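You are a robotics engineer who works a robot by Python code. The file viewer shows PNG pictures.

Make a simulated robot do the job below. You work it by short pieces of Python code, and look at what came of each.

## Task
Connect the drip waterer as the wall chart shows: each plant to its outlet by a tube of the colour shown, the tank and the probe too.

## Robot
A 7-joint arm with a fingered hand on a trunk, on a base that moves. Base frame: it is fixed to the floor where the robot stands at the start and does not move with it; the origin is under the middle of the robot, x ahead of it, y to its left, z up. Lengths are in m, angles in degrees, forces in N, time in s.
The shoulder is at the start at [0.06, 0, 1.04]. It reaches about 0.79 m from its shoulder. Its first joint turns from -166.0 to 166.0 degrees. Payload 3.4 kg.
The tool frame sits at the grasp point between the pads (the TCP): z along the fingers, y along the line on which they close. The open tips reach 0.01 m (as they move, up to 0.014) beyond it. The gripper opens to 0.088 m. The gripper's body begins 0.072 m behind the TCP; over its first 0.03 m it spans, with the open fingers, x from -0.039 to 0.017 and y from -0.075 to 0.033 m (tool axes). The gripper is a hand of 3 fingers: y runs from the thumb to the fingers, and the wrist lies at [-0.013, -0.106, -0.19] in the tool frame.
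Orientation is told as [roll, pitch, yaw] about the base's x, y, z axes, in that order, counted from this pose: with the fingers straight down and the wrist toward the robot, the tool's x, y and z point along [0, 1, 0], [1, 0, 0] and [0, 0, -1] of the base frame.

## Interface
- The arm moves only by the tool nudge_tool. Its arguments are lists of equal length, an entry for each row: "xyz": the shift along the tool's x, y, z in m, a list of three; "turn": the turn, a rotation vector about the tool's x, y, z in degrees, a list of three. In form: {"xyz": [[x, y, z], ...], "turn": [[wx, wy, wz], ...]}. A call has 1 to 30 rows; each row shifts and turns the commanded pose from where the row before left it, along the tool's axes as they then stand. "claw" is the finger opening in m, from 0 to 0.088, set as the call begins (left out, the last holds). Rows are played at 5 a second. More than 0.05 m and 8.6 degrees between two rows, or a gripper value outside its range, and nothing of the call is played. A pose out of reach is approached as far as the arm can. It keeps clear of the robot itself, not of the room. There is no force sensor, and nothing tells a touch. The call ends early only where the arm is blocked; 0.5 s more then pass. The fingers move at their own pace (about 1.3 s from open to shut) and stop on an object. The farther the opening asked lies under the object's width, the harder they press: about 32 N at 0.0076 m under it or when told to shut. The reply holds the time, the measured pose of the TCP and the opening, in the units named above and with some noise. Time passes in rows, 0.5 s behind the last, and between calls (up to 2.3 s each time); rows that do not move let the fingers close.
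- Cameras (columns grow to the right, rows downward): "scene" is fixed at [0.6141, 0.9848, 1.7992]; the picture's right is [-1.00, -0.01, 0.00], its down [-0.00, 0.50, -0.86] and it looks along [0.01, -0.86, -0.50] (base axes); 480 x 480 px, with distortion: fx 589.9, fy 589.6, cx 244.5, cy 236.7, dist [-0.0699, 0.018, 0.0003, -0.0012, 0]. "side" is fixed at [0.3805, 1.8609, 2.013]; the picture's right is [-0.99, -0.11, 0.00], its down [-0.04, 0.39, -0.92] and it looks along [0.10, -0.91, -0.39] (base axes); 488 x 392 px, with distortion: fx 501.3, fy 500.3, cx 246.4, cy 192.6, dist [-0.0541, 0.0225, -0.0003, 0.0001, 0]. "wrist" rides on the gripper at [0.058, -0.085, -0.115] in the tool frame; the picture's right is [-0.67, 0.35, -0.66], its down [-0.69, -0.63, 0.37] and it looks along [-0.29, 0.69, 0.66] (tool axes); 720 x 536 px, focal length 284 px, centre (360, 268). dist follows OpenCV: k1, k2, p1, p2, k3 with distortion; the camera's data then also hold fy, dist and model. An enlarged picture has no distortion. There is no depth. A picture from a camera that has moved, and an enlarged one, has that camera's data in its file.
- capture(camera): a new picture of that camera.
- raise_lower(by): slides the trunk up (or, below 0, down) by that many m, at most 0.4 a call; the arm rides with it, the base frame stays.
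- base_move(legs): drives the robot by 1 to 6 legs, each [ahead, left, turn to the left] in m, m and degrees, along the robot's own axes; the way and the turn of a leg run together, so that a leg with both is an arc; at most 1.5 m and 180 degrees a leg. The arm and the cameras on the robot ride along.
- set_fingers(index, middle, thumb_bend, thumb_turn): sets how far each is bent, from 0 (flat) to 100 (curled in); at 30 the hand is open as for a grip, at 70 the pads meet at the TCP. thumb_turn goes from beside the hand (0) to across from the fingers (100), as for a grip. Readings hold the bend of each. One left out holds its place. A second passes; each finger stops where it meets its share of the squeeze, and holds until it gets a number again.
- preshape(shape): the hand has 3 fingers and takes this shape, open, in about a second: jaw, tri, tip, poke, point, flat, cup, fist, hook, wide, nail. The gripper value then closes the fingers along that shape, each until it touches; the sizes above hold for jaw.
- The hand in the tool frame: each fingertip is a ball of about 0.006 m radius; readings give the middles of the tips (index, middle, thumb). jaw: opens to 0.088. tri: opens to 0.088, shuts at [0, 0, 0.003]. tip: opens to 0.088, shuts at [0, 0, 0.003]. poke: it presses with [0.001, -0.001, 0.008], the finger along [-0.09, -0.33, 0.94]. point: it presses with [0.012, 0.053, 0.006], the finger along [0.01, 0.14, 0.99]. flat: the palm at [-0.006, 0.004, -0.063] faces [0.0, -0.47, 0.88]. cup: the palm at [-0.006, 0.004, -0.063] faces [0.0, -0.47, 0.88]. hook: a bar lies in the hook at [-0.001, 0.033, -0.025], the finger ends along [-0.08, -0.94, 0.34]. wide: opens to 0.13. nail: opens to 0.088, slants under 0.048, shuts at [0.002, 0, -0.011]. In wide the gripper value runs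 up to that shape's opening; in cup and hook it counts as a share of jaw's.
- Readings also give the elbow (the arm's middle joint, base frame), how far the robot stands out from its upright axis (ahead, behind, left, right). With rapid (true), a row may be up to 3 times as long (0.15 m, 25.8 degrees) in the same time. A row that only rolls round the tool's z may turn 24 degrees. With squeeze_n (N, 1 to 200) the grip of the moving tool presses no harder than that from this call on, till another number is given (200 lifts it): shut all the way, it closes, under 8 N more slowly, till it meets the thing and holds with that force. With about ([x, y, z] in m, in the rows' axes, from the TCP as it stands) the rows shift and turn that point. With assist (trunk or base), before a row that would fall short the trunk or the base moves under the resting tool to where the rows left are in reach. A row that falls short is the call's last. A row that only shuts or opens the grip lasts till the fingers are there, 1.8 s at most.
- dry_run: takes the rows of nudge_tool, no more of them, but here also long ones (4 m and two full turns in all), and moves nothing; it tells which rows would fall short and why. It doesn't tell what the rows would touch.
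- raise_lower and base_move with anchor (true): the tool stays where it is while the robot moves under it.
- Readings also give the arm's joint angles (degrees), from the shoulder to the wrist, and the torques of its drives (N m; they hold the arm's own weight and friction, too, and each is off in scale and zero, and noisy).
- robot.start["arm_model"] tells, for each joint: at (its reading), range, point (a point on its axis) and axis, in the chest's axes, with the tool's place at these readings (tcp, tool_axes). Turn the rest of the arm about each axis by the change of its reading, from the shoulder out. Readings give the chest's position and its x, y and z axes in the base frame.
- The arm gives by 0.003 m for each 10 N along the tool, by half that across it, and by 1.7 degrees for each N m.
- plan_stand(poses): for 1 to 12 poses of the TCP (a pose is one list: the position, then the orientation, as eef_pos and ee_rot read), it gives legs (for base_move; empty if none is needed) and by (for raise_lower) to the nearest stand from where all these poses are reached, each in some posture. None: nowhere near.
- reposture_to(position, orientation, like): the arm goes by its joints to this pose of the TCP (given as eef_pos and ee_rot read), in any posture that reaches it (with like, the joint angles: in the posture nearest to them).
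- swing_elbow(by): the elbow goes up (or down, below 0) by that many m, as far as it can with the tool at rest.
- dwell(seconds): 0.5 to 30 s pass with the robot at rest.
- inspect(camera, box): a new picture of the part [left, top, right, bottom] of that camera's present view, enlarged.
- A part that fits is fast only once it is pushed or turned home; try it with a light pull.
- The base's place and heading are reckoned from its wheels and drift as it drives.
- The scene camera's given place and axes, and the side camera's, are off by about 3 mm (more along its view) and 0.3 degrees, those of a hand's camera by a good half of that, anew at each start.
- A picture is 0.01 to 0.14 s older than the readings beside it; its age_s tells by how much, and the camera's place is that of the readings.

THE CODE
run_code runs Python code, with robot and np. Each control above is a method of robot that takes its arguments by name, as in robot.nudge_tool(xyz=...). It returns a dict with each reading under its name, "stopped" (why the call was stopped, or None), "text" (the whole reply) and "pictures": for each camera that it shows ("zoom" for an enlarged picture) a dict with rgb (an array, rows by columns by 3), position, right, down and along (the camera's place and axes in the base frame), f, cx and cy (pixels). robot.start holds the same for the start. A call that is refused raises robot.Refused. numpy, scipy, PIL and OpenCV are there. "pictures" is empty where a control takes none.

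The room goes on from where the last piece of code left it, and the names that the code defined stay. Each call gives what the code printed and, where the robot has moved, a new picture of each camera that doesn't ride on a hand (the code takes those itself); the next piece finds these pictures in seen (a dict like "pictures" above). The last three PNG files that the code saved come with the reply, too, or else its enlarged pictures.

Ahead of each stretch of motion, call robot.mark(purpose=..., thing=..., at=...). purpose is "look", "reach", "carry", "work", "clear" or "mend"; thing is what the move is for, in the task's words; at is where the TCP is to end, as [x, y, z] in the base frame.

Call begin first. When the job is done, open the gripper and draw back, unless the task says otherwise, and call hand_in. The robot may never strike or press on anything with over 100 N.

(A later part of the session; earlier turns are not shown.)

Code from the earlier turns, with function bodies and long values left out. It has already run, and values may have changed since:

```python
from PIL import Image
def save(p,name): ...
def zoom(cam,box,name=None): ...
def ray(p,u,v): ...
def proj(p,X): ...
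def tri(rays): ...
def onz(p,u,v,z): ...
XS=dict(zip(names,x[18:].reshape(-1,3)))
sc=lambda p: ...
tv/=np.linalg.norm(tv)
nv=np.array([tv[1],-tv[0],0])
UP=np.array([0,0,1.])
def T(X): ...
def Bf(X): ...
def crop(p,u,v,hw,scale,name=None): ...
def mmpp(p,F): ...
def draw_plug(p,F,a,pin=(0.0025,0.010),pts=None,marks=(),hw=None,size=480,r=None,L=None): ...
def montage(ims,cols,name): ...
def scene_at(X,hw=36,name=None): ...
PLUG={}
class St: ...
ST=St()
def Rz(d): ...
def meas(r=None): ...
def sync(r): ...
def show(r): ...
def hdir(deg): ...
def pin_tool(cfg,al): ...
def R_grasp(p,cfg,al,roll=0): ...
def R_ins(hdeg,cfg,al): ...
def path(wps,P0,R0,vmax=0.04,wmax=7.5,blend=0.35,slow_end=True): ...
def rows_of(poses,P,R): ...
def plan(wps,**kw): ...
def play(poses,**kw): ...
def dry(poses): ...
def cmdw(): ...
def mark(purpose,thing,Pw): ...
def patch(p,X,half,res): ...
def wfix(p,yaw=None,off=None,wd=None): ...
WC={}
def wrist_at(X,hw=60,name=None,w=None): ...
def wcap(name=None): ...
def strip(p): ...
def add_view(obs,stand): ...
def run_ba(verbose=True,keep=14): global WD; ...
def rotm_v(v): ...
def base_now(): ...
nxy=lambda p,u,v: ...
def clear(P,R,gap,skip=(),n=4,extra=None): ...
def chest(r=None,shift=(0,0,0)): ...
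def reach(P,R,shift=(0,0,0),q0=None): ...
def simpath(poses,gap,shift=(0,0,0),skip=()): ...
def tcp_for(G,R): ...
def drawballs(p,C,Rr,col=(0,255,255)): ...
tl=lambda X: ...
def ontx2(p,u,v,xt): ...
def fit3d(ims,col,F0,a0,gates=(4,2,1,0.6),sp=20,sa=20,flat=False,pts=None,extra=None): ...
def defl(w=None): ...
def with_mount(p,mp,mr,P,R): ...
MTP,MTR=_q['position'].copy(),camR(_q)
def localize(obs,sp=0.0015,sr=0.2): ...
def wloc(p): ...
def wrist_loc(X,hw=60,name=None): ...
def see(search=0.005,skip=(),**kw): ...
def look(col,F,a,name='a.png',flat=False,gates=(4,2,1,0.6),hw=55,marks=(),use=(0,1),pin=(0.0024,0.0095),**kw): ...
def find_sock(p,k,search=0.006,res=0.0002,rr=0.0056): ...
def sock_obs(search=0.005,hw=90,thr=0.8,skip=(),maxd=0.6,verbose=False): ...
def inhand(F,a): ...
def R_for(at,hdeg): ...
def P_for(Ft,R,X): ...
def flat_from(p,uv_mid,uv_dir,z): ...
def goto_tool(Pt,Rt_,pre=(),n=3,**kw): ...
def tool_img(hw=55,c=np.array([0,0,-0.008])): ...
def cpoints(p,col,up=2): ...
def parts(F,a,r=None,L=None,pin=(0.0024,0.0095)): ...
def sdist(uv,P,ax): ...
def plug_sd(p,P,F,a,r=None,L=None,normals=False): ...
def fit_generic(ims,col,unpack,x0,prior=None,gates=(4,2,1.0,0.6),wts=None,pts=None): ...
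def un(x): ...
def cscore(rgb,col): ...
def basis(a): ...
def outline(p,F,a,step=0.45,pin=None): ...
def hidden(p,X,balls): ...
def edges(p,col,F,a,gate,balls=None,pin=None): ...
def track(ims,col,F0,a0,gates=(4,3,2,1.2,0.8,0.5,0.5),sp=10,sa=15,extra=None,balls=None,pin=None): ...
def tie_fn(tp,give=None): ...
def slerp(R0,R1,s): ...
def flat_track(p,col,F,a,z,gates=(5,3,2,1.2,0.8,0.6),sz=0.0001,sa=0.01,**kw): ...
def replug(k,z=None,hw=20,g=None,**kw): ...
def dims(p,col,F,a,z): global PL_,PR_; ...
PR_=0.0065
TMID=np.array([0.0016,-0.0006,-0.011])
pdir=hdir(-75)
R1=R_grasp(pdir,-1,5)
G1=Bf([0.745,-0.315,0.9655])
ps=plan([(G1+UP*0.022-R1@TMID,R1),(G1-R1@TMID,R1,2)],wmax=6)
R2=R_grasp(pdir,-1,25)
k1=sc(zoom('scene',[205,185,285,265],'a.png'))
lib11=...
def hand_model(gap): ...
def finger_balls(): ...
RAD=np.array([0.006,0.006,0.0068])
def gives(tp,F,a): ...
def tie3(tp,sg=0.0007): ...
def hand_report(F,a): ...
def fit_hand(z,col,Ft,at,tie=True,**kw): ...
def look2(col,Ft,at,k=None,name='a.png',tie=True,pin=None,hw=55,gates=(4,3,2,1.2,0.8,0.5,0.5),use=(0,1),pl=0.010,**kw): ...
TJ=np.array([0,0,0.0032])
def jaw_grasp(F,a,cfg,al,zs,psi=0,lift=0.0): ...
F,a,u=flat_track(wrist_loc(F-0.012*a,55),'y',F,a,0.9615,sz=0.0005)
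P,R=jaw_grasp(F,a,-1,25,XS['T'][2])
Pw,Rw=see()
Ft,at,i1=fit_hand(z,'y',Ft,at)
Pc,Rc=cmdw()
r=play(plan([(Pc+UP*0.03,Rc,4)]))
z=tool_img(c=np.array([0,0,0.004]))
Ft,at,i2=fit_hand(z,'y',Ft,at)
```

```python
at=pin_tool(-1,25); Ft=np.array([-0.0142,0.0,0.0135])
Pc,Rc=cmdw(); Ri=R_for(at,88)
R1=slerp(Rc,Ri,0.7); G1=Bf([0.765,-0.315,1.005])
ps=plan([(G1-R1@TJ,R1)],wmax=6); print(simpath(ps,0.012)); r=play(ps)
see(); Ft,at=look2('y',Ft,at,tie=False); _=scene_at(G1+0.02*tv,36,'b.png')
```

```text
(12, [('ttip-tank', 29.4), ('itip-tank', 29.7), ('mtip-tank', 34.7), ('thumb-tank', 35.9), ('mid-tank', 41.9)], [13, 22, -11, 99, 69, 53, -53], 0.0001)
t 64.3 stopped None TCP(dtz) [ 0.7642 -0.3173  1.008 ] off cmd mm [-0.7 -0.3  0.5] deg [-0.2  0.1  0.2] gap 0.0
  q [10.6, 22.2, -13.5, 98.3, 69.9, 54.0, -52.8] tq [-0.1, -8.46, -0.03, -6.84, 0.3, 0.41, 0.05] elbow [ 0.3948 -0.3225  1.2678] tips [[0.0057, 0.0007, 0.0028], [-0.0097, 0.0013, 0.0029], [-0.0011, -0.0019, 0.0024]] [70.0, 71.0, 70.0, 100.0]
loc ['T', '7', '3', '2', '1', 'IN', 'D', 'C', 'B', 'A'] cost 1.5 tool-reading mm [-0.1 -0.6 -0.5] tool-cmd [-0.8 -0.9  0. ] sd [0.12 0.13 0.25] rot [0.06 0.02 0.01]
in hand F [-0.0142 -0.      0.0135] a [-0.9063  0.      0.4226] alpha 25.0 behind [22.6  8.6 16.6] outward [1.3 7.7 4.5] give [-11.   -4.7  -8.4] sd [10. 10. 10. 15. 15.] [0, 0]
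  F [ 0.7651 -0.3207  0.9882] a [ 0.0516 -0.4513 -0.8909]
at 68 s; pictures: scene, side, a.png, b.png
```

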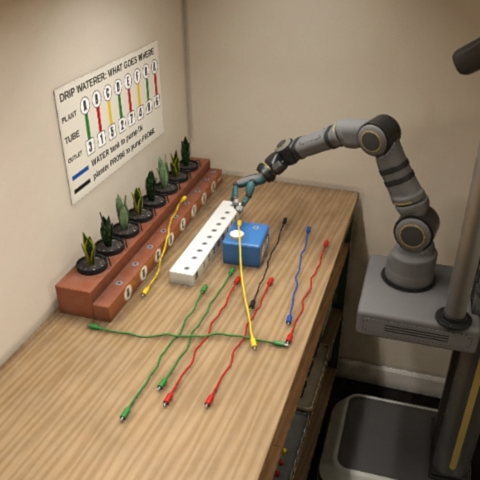

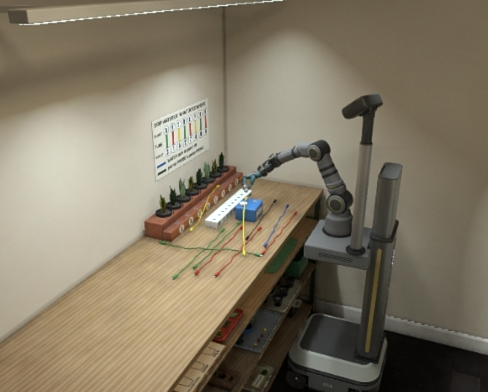

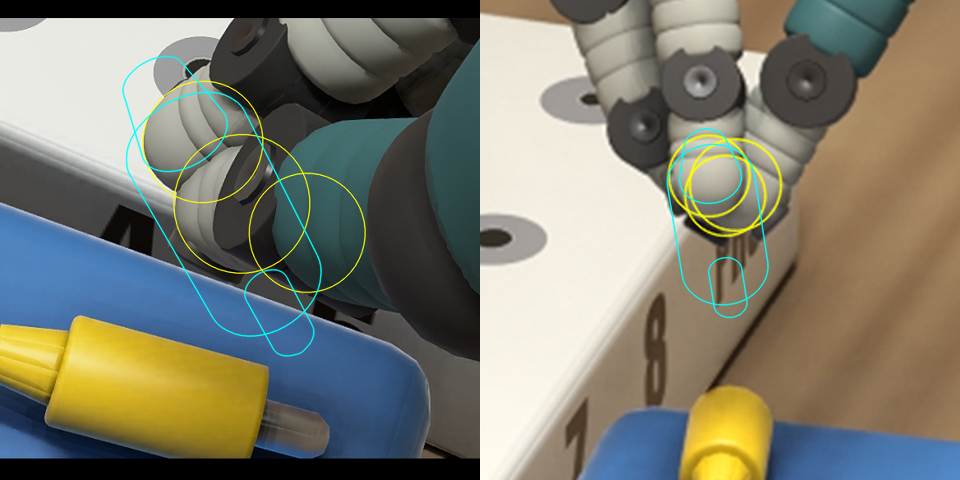

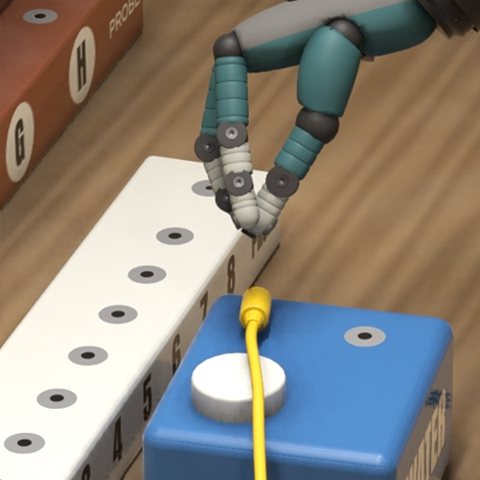

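```python
k1=sc(zoom('scene',[215,200,265,250],'b.png')); w=wloc(WC['w']); save(w,'c.png')
wz=WC['wz']; 
M=onz(k1,*proj(k1,Bf([0.762,-0.322,0.9615])),0.9615)
F,a=Bf([0.768,-0.334,0.9615]),hdir(-70)
wz=wrist_loc(F-0.012*a,70); sz=scene_at(F-0.012*a,20)
F,a,u=track([wz,sz],'y',F,a,gates=(8,6,4,2,1,0.6,0.5),sp=20,sa=30); print(T(F),T(a),WC['sd'])
montage([draw_plug(wz,F,a,pts=u[0],hw=35/mmpp(wz,F)),draw_plug(sz,F,a,pts=u[1])],2,'a.png'); PLUG['y1b']=(F,a)
```

```text
[ 0.7649 -0.3221  0.9612] [ 0.2418 -0.9576 -0.1564] [0.0365 0.063  0.0707 0.2855 0.3137]
at 71 s; pictures: b.png, c.png, a.png
```

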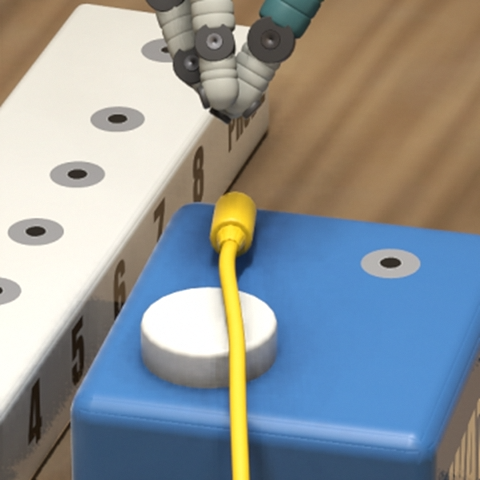

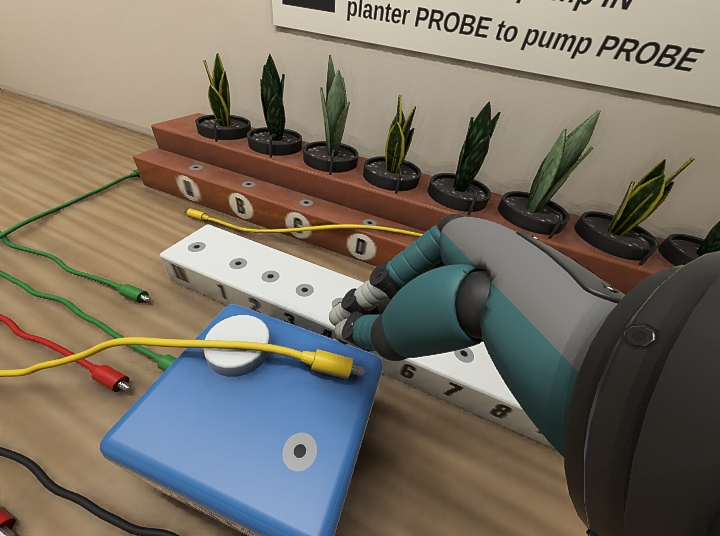

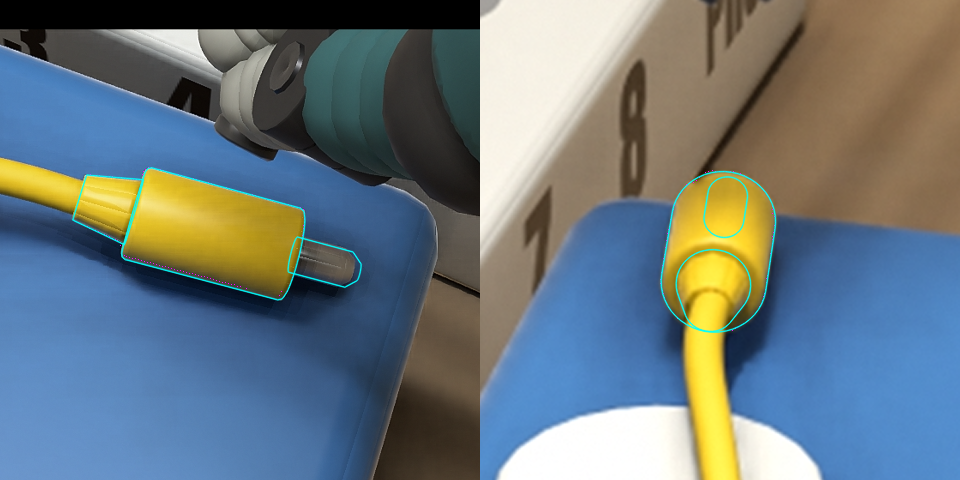

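```python
af=a*[1,1,0]; af/=np.linalg.norm(af)
R=R_grasp(af,-1,12,1.0); G=F-0.0150*a; G[2]=XS['T'][2]+0.0080; P=G-R@TJ
Pc,Rc=cmdw(); print(clear(P,R,0.024,n=6))
mark('mend','yellow tube',P)
r=play(plan([(P+UP*0.035,slerp(Rc,R,0.9)),(P+UP*0.018,R,2)]),claw=0.025)
Pw,Rw=see(); Ft,at=inhand(F,a); Ft,at=look2('y',Ft,at,tie=False,sp=2)
```

```text
[('ttip-tank', 1.1), ('itip-tank', 1.2), ('mtip-tank', 3.9), ('index-tank', 8.6), ('thumb-tank', 8.7), ('mid-tank', 9.6)]
t 74.1 stopped None TCP(dtz) [ 0.761  -0.306   0.9856] off cmd mm [-0.1  1.1  1.5] deg [0.  0.1 0. ] gap 0.0242
  q [-17.0, 12.9, -21.4, 106.1, 14.5, 22.8, -31.8] tq [-0.12, -6.96, -0.28, -6.68, -0.01, -0.59, 0.12] elbow [ 0.361  -0.2778  1.2852] tips [[0.0054, 0.0186, 0.0026], [-0.0104, 0.0178, 0.0032], [0.0001, -0.0191, 0.0033]] [58.0, 59.0, 59.0, 100.0]
loc ['T', '3', '4', '2', '1', '6', 'IN', '8', 'PR', 'D', 'C', 'B', 'G', 'H', 'PP'] cost 2.7 tool-reading mm [-1.2 -0.8  0. ] tool-cmd [-1.3  0.3  1.5] sd [0.08 0.08 0.12] rot [ 0.06 -0.03 -0.04]
in hand F [-0.0107  0.0008  0.0272] a [-0.9351 -0.0002  0.3545] alpha 20.8 behind [23.8  8.8 18.6] outward [17.2 22.3 18.5] give [12.3 15.5 13.8] sd [0.04 0.14 0.08 0.24 0.33] [77, 100]
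  F [ 0.7649 -0.3221  0.9613] a [ 0.2438 -0.9573 -0.1554]
at 74 s; pictures: scene, side, a.png
```

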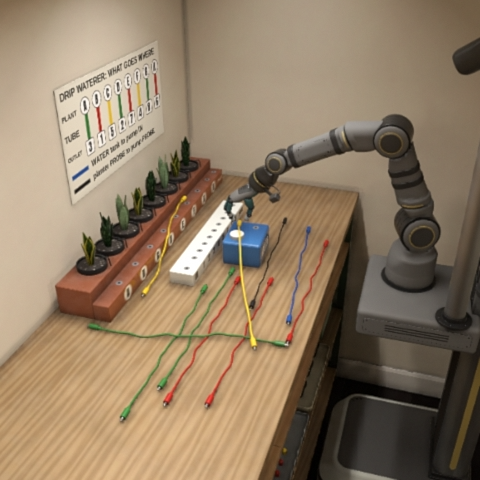

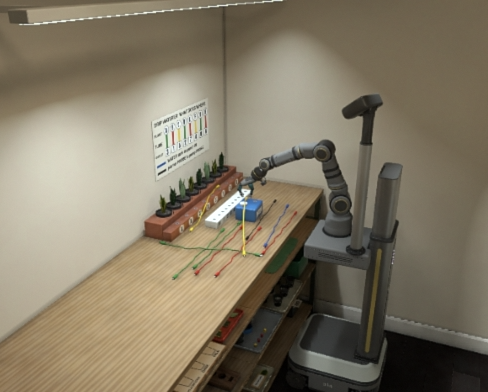

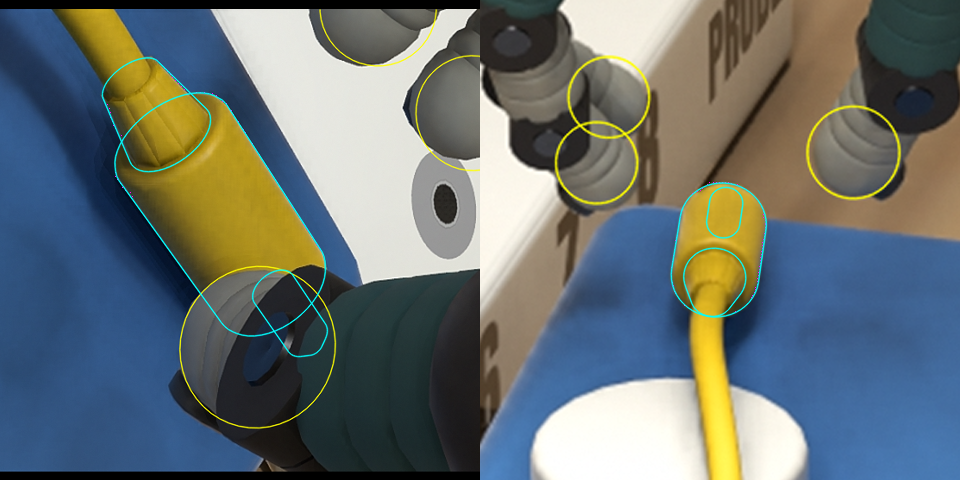

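```python
def hr2(Ft,at):
    pass
G=F-0.0145*a; G[2]=XS['T'][2]+0.0072; P=G-R@TJ
mark('mend','yellow tube',P); r=goto_tool(P,R,n=3)
r=play([(ST.P,ST.R)]*6,claw=0.0,squeeze_n=6)
Pw,Rw=see(); print('tips z over tank',((Pw+np.array(ST.last['fingertips'])@Rw.T)[:,2]-XS['T'][2])*1000)
Ft,at=inhand(F,a); Ft,at=look2('y',Ft,at,tie=True,sp=2,sa=5)
```

```text
t 75.5 stopped None TCP(dtz) [ 0.7624 -0.3058  0.966 ] off cmd mm [-0.1  2.1  2.2] deg [ 0.1 -0.2  0. ] gap 0.0242
  q [-15.1, 14.9, -19.5, 107.2, 17.4, 19.7, -34.6] tq [0.8, -6.44, 0.14, -5.0, -0.02, -0.25, -0.03] elbow [ 0.3694 -0.2727  1.2831] tips [[0.0053, 0.0184, 0.0025], [-0.0104, 0.0178, 0.0032], [0.0001, -0.0191, 0.0033]] [59.0, 59.0, 59.0, 100.0]
t 77.4 stopped None TCP(dtz) [ 0.7629 -0.3061  0.9662] off cmd mm [0.4 1.9 2.4] deg [ 0.1 -0.3  0. ] gap 0.0082
  q [-15.0, 14.9, -19.5, 107.2, 17.5, 19.6, -34.7] tq [0.39, -6.12, -0.34, -4.6, -0.08, 0.31, 0.04] elbow [ 0.3708 -0.2797  1.2846] tips [[0.0051, 0.0114, 0.0029], [-0.0103, 0.0093, 0.0029], [0.0005, -0.0107, 0.0015]] [65.0, 66.0, 66.0, 100.0]
loc ['T', '3', '4', '2', '1', 'IN', '8', 'PR', 'D', 'C', 'B', 'G', 'H', 'PP'] cost 3.0 tool-reading mm [-0.8 -1.9  0.2] tool-cmd [-0.3 -0.   2.6] sd [0.08 0.08 0.11] rot [ 0.01 -0.09 -0.04]
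tips z over tank [ 7.7823 10.9077  9.6395]
in hand F [-0.0164 -0.0008  0.0113] a [-0.8977 -0.0306  0.4396] alpha 26.1 behind [23.4  9.5 19.2] outward [-1.9  4.9  1.4] give [-0.9 -1.5 -2.7] sd [0.16 0.31 0.22 0.4  1.06] [29, 34]
  F [ 0.766  -0.326   0.9587] a [ 0.2113 -0.946  -0.246 ]
at 77 s; pictures: scene, side, a.png
```

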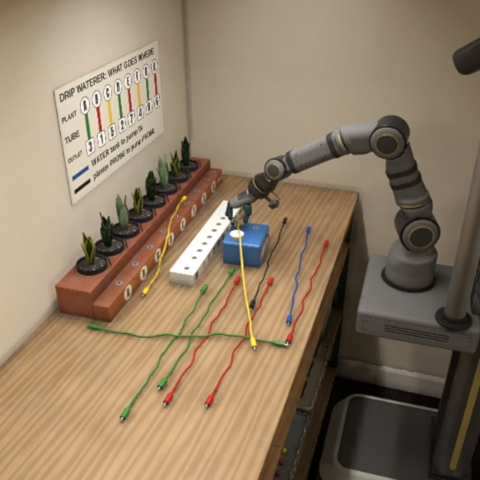

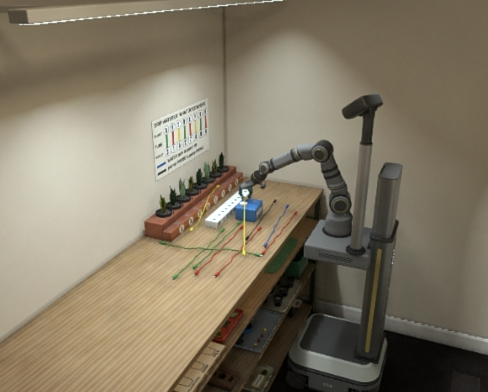

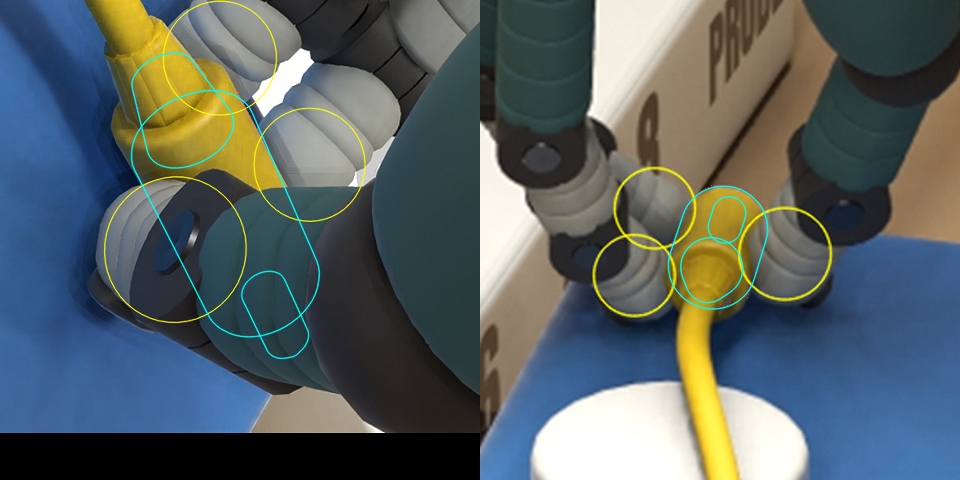

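```python
Ft,at=inhand(F,a); print(Ft,at)
Pc,Rc=cmdw(); Ri=R_for(at,88); mark('carry','yellow tube to outlet 5',XS['5']+UP*0.016)
R1=slerp(Rc,Ri,0.6); G1=Bf([0.765,-0.305,1.0])
ps=plan([(Pc+UP*0.015,Rc,2.5),(G1-R1@TJ,R1)],wmax=6); print(simpath(ps[3:],0.012)); r=play(ps)
see(); Ft,at=look2('y',Ft,at,tie=True); _=scene_at(G1+0.02*tv,36,'b.png')
```

```text
[-0.0131 -0.0009  0.008 ] [-0.9344 -0.002   0.3563]
(9, [('ttip-tank', 16.0), ('itip-tank', 17.0), ('mtip-tank', 18.3), ('thumb-tank', 23.4), ('mid-tank', 25.8)], [14, 22, -8, 98, 68, 53, -54], 0.0)
t 80.2 stopped None TCP(dtz) [ 0.7638 -0.3047  1.0029] off cmd mm [-1.2  2.3  0.3] deg [-0.3  0.2 -0. ] gap 0.0094
  q [13.7, 22.3, -8.0, 98.1, 67.2, 52.6, -53.8] tq [0.49, -8.42, 0.55, -6.92, 0.41, 0.35, 0.14] elbow [ 0.3952 -0.3264  1.2678] tips [[0.0054, 0.0104, 0.0034], [-0.009, 0.0105, 0.0039], [0.0005, -0.0113, 0.002]] [66.0, 67.0, 65.0, 100.0]
loc ['T', '7', '3', '2', '1', 'IN', 'D', 'C', 'B', 'A'] cost 3.1 tool-reading mm [-0.5 -2.7 -0.3] tool-cmd [-1.7 -0.4  0. ] sd [0.12 0.13 0.24] rot [-0.03  0.06 -0.05]
in hand F [-0.013  -0.      0.0081] a [-0.9345 -0.0048  0.3559] alpha 20.8 behind [19.   5.3 14.8] outward [-2.1  2.5  0.9] give [-1.9 -1.7 -1.9] sd [ 1.76  9.96 10.   14.88 15.  ] [0, 0]
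  F [ 0.7644 -0.3129  0.9883] a [ 0.079  -0.5348 -0.8413]
at 84 s; pictures: scene, side, a.png, b.png
```

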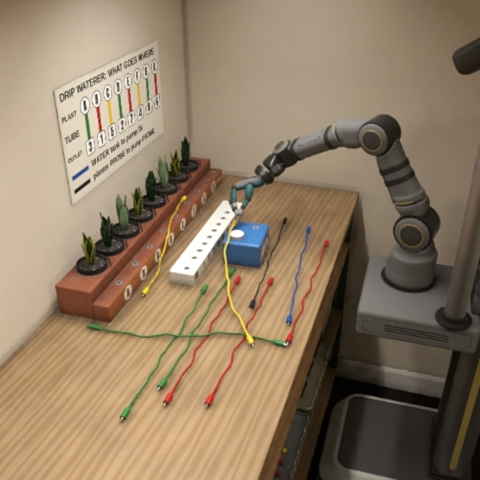

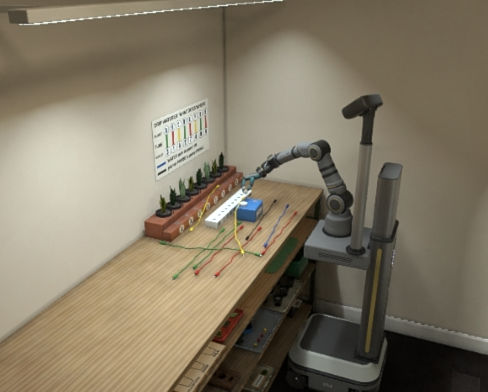

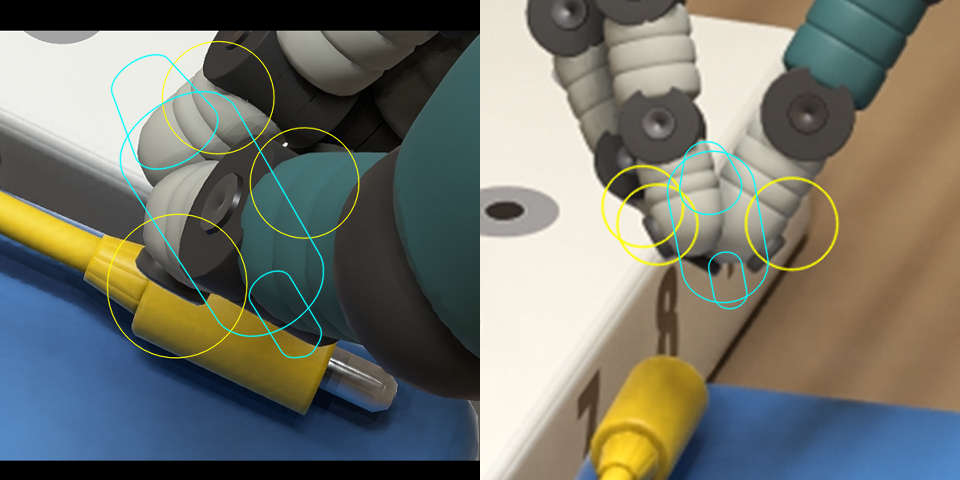

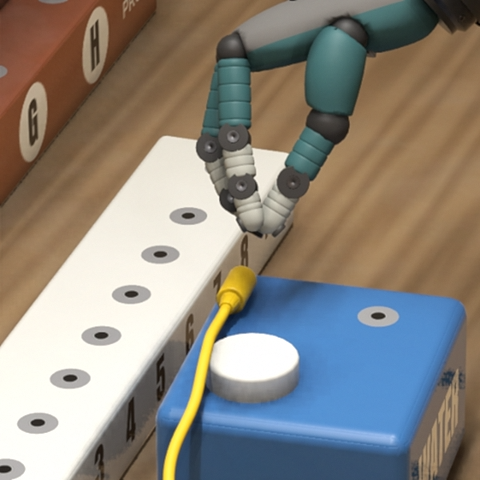

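```python
mark('mend','yellow tube',cmdw()[0])
r=robot.set_fingers(index=77,middle=74,thumb_bend=44,thumb_turn=100); ST.last=r; show(r)
Pw,Rw=see(); print(T(Rw.T))
sz=scene_at(Pw-0.015*Rw[:,2]-0.005*Rw[:,1],14); wz=wrist_loc(Pw-0.005*Rw[:,2]-0.012*Rw[:,1],60)
tp=Pw+np.array(ST.last['fingertips'])@Rw.T
q=dict(sz); q['rgb']=drawballs(sz,tp,RAD); save(crop(q,240,240,240,1.8),'a.png'); Image.fromarray(drawballs(wz,tp,RAD)).save('b.png'); _=scene_at(XS['T']+0.03*nv,36,'c.png')
```

```text
t 85.9 stopped None TCP(dtz) [ 0.7638 -0.3049  1.0027] off cmd mm [-1.2  2.1  0.1] deg [-0.2  0.2  0.1] gap 0.0101
  q [13.8, 22.3, -8.0, 98.1, 67.3, 52.6, -53.8] tq [0.18, -8.66, 0.45, -6.79, 0.33, 0.3, 0.03] elbow [ 0.3952 -0.3264  1.2678] tips [[0.005, 0.0033, 0.0025], [-0.0093, -0.0002, -0.0004], [0.0019, -0.0213, 0.0048]] [71.0, 73.0, 69.0, 99.0]
loc ['T', '7', '3', '2', '1', 'IN', 'D', 'C', 'B', 'A'] cost 1.7 tool-reading mm [-0.5 -2.5 -0.2] tool-cmd [-1.7 -0.5 -0. ] sd [0.11 0.13 0.24] rot [ 0.01  0.02 -0.02]
[[-0.0904  0.7991  0.5944]
 [ 0.9959  0.0733  0.053 ]
 [-0.0012  0.5968 -0.8024]]
at 87 s; pictures: scene, side, a.png, b.png, c.png
```

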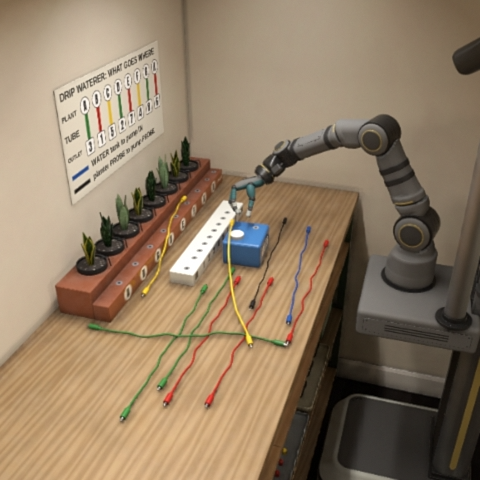

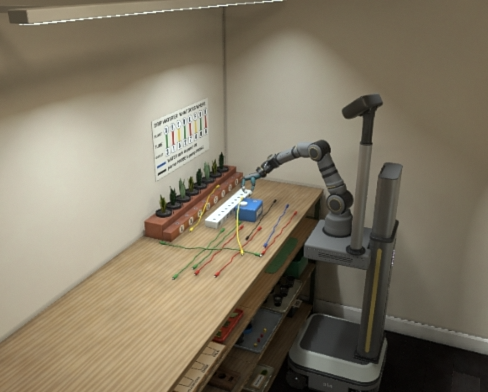

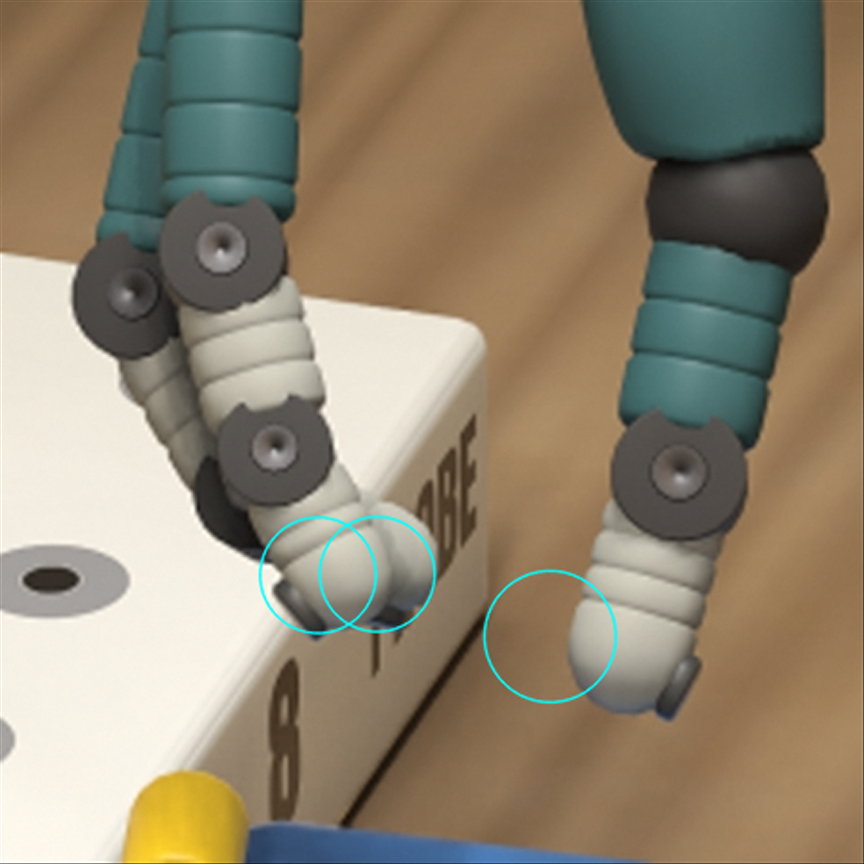

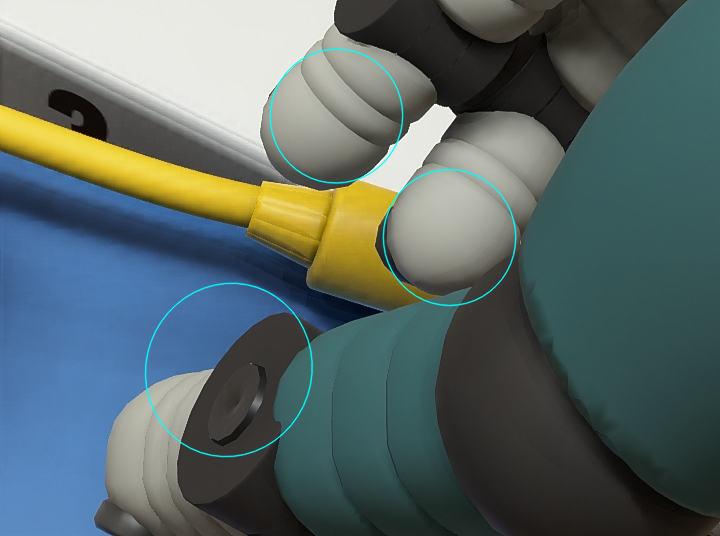

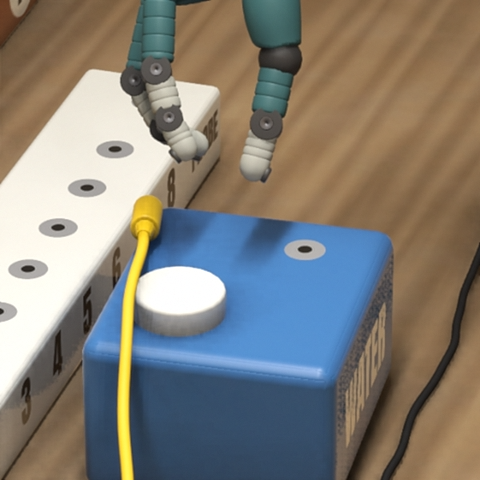

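```python
r=robot.set_fingers(index=78,middle=75,thumb_bend=44); ST.last=r; show(r)
def fingershot():
    Pw,Rw=see(); sz=scene_at(Pw-0.015*Rw[:,2]-0.005*Rw[:,1],14); wz=wrist_loc(Pw-0.005*Rw[:,2]-0.012*Rw[:,1],60)
    tp=Pw+np.array(ST.last['fingertips'])@Rw.T
    q=dict(sz); q['rgb']=drawballs(sz,tp,RAD); q=crop(q,240,240,240,1.8); save(q,'a.png'); Image.fromarray(drawballs(wz,tp,RAD)).save('b.png'); return q,wz
sq,wz=fingershot()
```

```text
t 88.0 stopped None TCP(dtz) [ 0.7638 -0.3049  1.0027] off cmd mm [-1.2  2.1  0.1] deg [-0.2  0.2  0.1] gap 0.0201
  q [13.8, 22.3, -8.0, 98.1, 67.3, 52.6, -53.8] tq [0.14, -8.77, 0.32, -6.65, 0.35, 0.3, 0.05] elbow [ 0.3952 -0.3264  1.2678] tips [[0.0044, -0.0045, -0.0036], [-0.0083, -0.0017, -0.0052], [-0.0012, -0.0379, 0.0033]] [75.0, 75.0, 46.0, 99.0]
loc ['T', '7', '3', '2', '1', 'IN', 'D', 'C', 'B', 'A'] cost 1.7 tool-reading mm [-0.5 -2.5 -0.2] tool-cmd [-1.7 -0.5 -0. ] sd [0.11 0.13 0.24] rot [ 0.    0.02 -0.03]
at 88 s; pictures: scene, side, a.png, b.png
```

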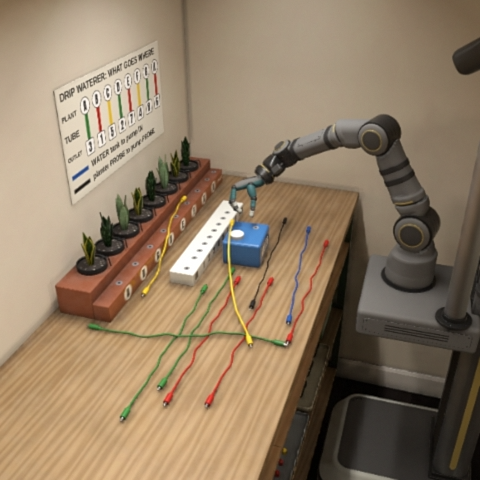

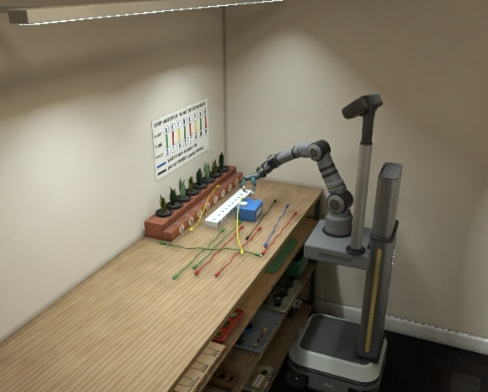

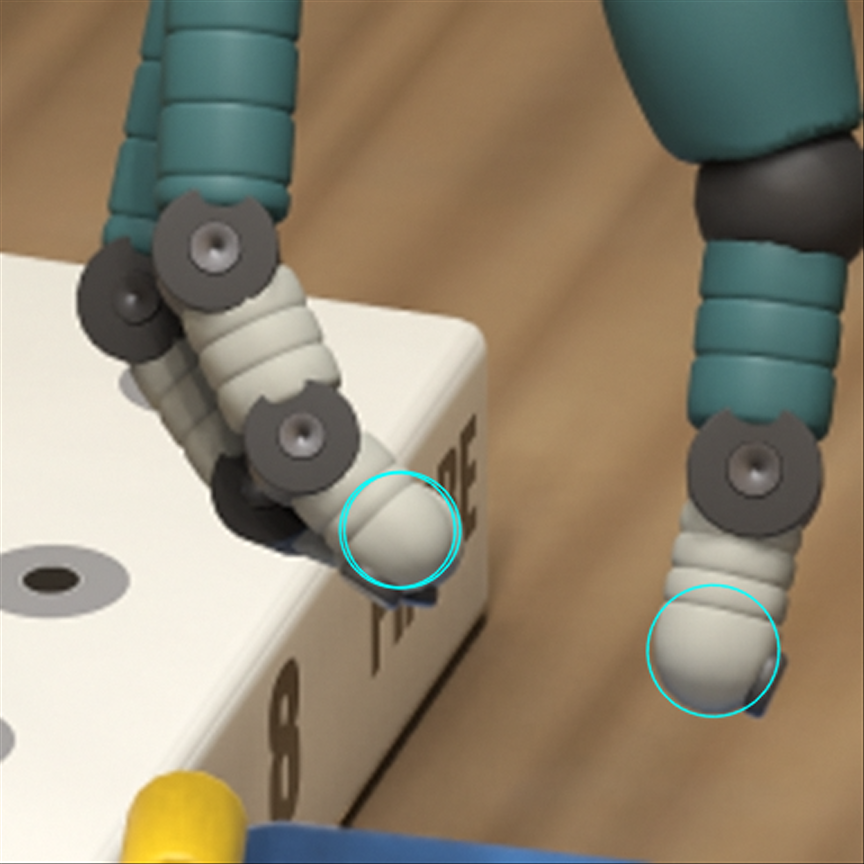

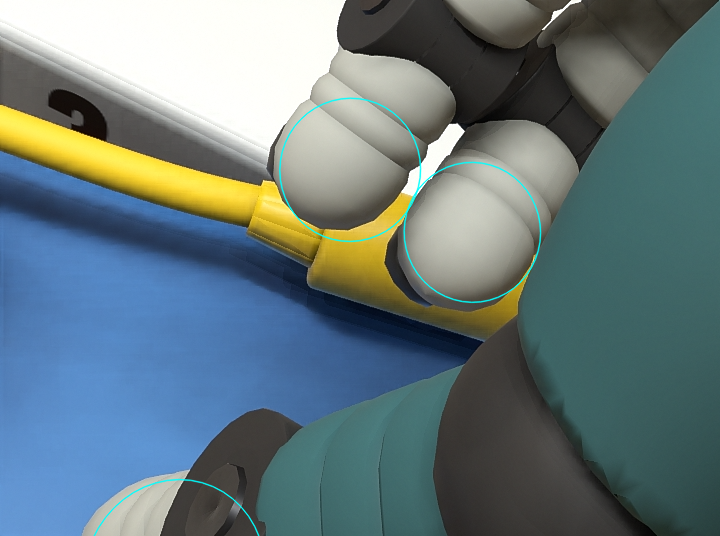

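```python
F,a=Bf([0.778,-0.322,0.961]),hdir(-85)
wz=wrist_loc(F-0.012*a,70); sz=scene_at(F-0.012*a,20)
F,a,u=track([wz,sz],'y',F,a,gates=(8,6,4,2,1,0.6,0.5),sp=20,sa=30,balls=(lambda C,Rr:(Pw+C@Rw.T,Rr))(*finger_balls())); print(T(F),T(a),WC['sd'])
montage([draw_plug(wz,F,a,pts=u[0],hw=35/mmpp(wz,F)),draw_plug(sz,F,a,pts=u[1])],2,'a.png'); PLUG['y1b']=(F,a); wcap('b.png')
w=wloc(WC['w'])
```

```text
[ 0.7842 -0.3071  0.9586] [ 0.2616 -0.5974 -0.758 ] [0.0455 0.4405 0.2902 0.3182 0.5054]
at 88 s; pictures: a.png, b.png
```

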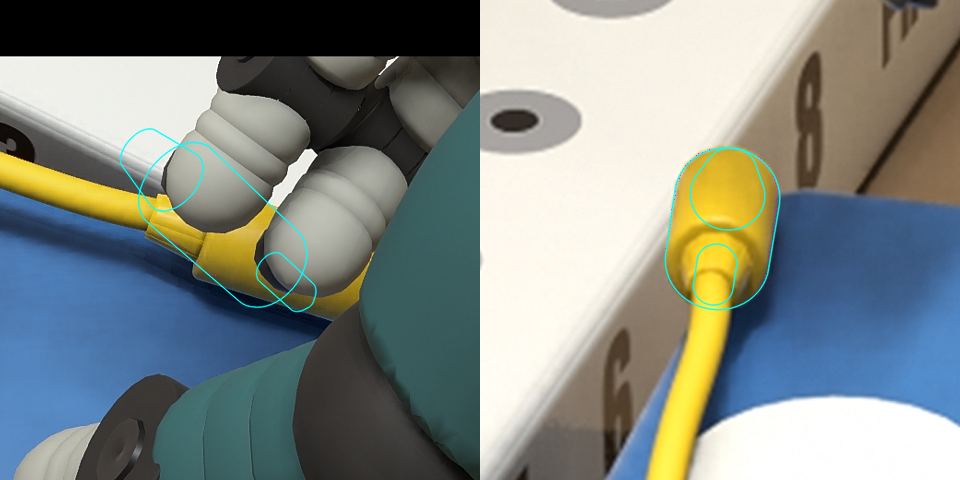

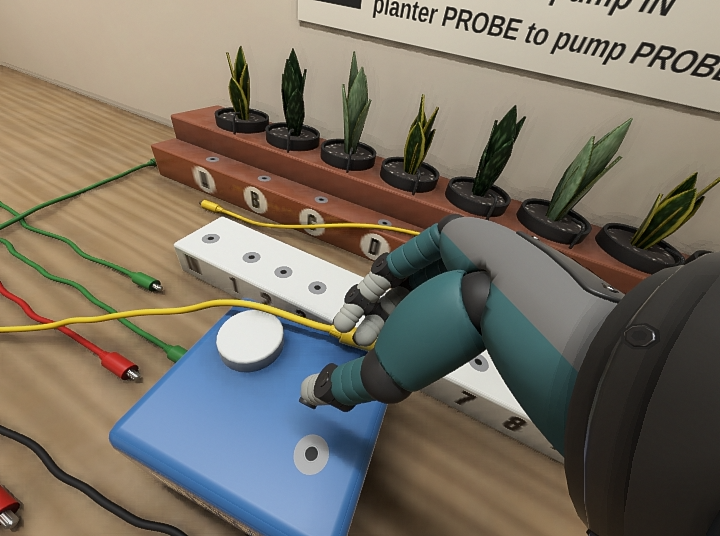

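```python
def tile_cam(p,F,a,hw=None,size=480):
    c=proj(p,F-0.008*a); hw=hw or 30/mmpp(p,F); return crop(p,c[0],c[1],hw,size/2/hw)
qw=tile_cam(wz,F,a,35/mmpp(wz,F)); qs=tile_cam(sz,F,a)
E,e1=tri([ray(qw,153,218),ray(qs,233,278)]); B,e2=tri([ray(qw,204,250),ray(qs,238,260)]); print(T(E),e1,T(B),e2)
a=hdir(-80); F=B+0.024*a
F,a,u=track([wz,sz],'y',F,a,gates=(2,1.5,1,0.6,0.5),sp=3,sa=8,balls=(lambda C,Rr:(Pw+C@Rw.T,Rr))(*finger_balls())); print(T(F),T(a),WC['sd'])
montage([draw_plug(wz,F,a,pts=u[0],hw=35/mmpp(wz,F)),draw_plug(sz,F,a,pts=u[1])],2,'a.png'); PLUG['y1b']=(F,a)
```

```text
[ 0.7787 -0.2902  0.966 ] [0.00040502469334212495, 0.00040502469334228417] [ 0.7801 -0.2983  0.9635] [0.001127210778584725, 0.0011272107785847986]
[ 0.7865 -0.3189  0.9618] [ 0.25   -0.9571 -0.1462] [0.0437 0.1999 0.1257 0.3272 0.3489]
at 88 s; pictures: a.png
```

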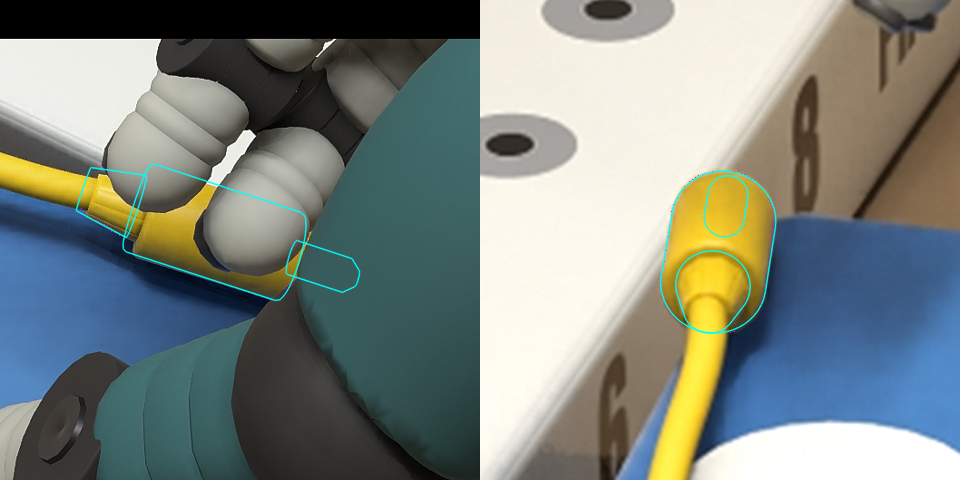

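```python
F=F+0.0015*a
R=R_grasp(a,-1,14,-1.0); G=F-0.0145*a; P=G-R@TJ; print(T(G),clear(P,R,0.024,n=6))
mark('mend','yellow tube',P); Pc,Rc=cmdw()
r=play(plan([(P+UP*0.035,slerp(Rc,R,0.9)),(P+UP*0.018,R,2)]),claw=0.025)
Pw,Rw=see(); Ft,at=inhand(F,a); Ft,at=look2('y',Ft,at,tie=False,sp=3,gates=(2,1.2,0.8,0.5,0.5)); F,a=Pw+Rw@Ft,Rw@at
```

```text
[ 0.7833 -0.3065  0.9637] [('ttip-tank', 2.5), ('itip-tank', 8.9), ('thumb-tank', 10.5), ('mtip-tank', 12.6), ('index-tank', 16.6), ('mid-tank', 21.7)]
t 90.2 stopped None TCP(dtz) [ 0.7829 -0.3063  0.9854] off cmd mm [-0.3 -0.1  0.5] deg [-0.  -0.2  0.2] gap 0.0248
  q [-8.3, 19.3, -15.6, 96.0, 24.1, 31.4, -38.6] tq [-0.1, -8.08, -0.11, -6.62, 0.03, -0.49, 0.11] elbow [ 0.3877 -0.2824  1.2748] tips [[0.0056, 0.0189, 0.0034], [-0.01, 0.0194, 0.0034], [0.0001, -0.0184, 0.0032]] [59.0, 59.0, 60.0, 100.0]
loc ['T', '3', '4', '2', '5', '1', 'IN', '8', 'PR', 'D', 'C', 'B', 'G', 'H', 'PP'] cost 3.2 tool-reading mm [-1.  -0.1  0.9] tool-cmd [-1.3 -0.2  1.4] sd [0.08 0.07 0.12] rot [ 0.12 -0.05 -0.1 ]
in hand F [-0.0125  0.0018  0.0265] a [-0.9741  0.0037  0.2261] alpha 13.1 behind [22.7  7.5 17.6] outward [18.4 21.9 19.8] give [12.7 15.6 15. ] sd [0.04 0.13 0.08 0.25 0.32] [94, 105]
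  F [ 0.7871 -0.3204  0.9611] a [ 0.2556 -0.9578 -0.1318]
at 90 s; pictures: scene, side, a.png
```

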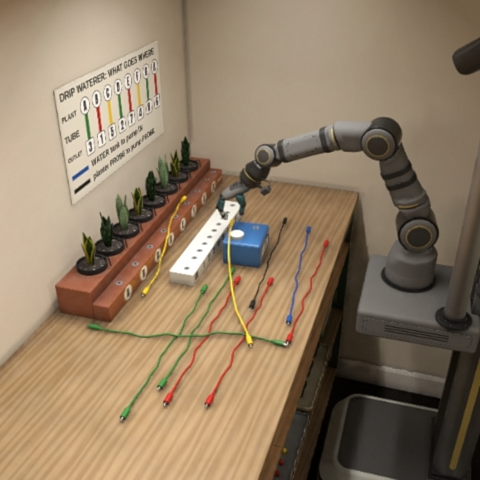

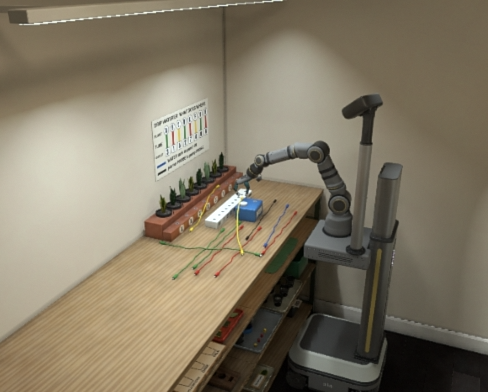

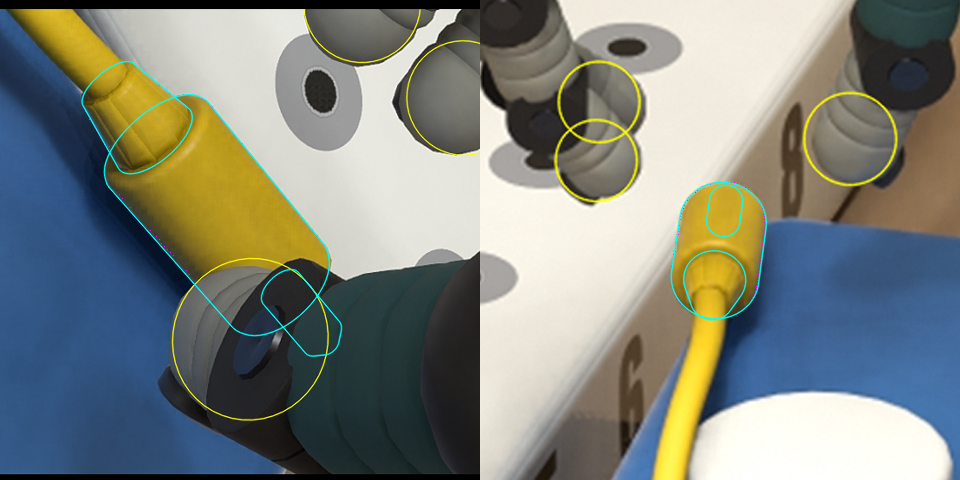

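```python
R=R_grasp(a,-1,14,-4.0); G=F-0.0140*a; G[2]=0.9618; P=G-R@TJ
mark('mend','yellow tube',P); r=goto_tool(P,R,n=3)
r=play([(ST.P,ST.R)]*4,claw=0.0,squeeze_n=20)
def quick(hw=45):
    w=dict(WC['w']); w['position']=MTP; w['right'],w['down'],w['along']=MTR; u,v=proj(w,np.array([0.002,0,0.003])); hh=hw*536/720
    rr=robot.inspect(camera='wrist',box=[int(u-hw),int(v-hh),int(u+hw),int(v+hh)]); z=dict(rr['pictures']['zoom']); z['position']=MTP; z['right'],z['down'],z['along']=MTR; z['tips']=np.array(ST.last['fingertips']); z['t']=rr.get('taken'); return z
Z=[quick()]
Pc,Rc=cmdw(); r=play(plan([(Pc+UP*0.022-0.012*nv,Rc,3)])); Z.append(quick())
for i in range(2):
    r=robot.dwell(seconds=1.5); ST.last=r; print(r['clock'],r['finger_gap'],r['fingertips'],r['bend']); Z.append(quick())
montage([drawballs(z,z['tips'],RAD)[:,100:620] for z in Z],2,'a.png'); print([z['t'] for z in Z])
```

```text
t 91.7 stopped None TCP(dtz) [ 0.7857 -0.3064  0.9657] off cmd mm [0.7 0.  2.1] deg [ 0.  -0.1  0. ] gap 0.0248
  q [-8.9, 23.0, -16.0, 94.0, 22.4, 32.3, -37.5] tq [0.29, -8.49, -0.28, -7.2, 0.04, -0.25, 0.02] elbow [ 0.4032 -0.2794  1.2674] tips [[0.0056, 0.0189, 0.0034], [-0.01, 0.0194, 0.0034], [0.0001, -0.0184, 0.0032]] [59.0, 59.0, 60.0, 100.0]
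t 93.3 stopped None TCP(dtz) [ 0.7856 -0.3066  0.9657] off cmd mm [ 0.6 -0.2  2.1] deg [ 0.  -0.1  0. ] gap 0.0089
  q [-8.9, 23.0, -16.0, 94.0, 22.4, 32.3, -37.5] tq [0.21, -9.07, -0.1, -7.06, 0.07, -0.39, 0.08] elbow [ 0.4032 -0.2794  1.2674] tips [[0.0056, 0.009, 0.0027], [-0.0094, 0.009, 0.0034], [0.0011, -0.0099, 0.0025]] [67.0, 67.0, 66.0, 100.0]
t 94.8 stopped None TCP(dtz) [ 0.7733 -0.3052  0.9863] off cmd mm [0.3 1.2 0.7] deg [ 0.  -0.1  0. ] gap 0.0084
  q [-10.2, 18.9, -17.1, 95.5, 20.0, 34.6, -35.5] tq [-0.17, -8.76, -0.13, -7.31, 0.01, -0.28, 0.11] elbow [ 0.3852 -0.2815  1.2763] tips [[0.0056, 0.009, 0.0027], [-0.0092, 0.0101, 0.0034], [0.0011, -0.0099, 0.0025]] [67.0, 67.0, 66.0, 100.0]
96.3 0.0084 [[0.0056, 0.009, 0.0027], [-0.0092, 0.0101, 0.0034], [0.0011, -0.0099, 0.0025]] [67.0, 67.0, 66.0, 100.0]
97.9 0.0084 [[0.0056, 0.009, 0.0027], [-0.0092, 0.0101, 0.0034], [0.0011, -0.0099, 0.0025]] [67.0, 67.0, 66.0, 100.0]
[None, None, None, None]
at 98 s; pictures: scene, side, a.png
```

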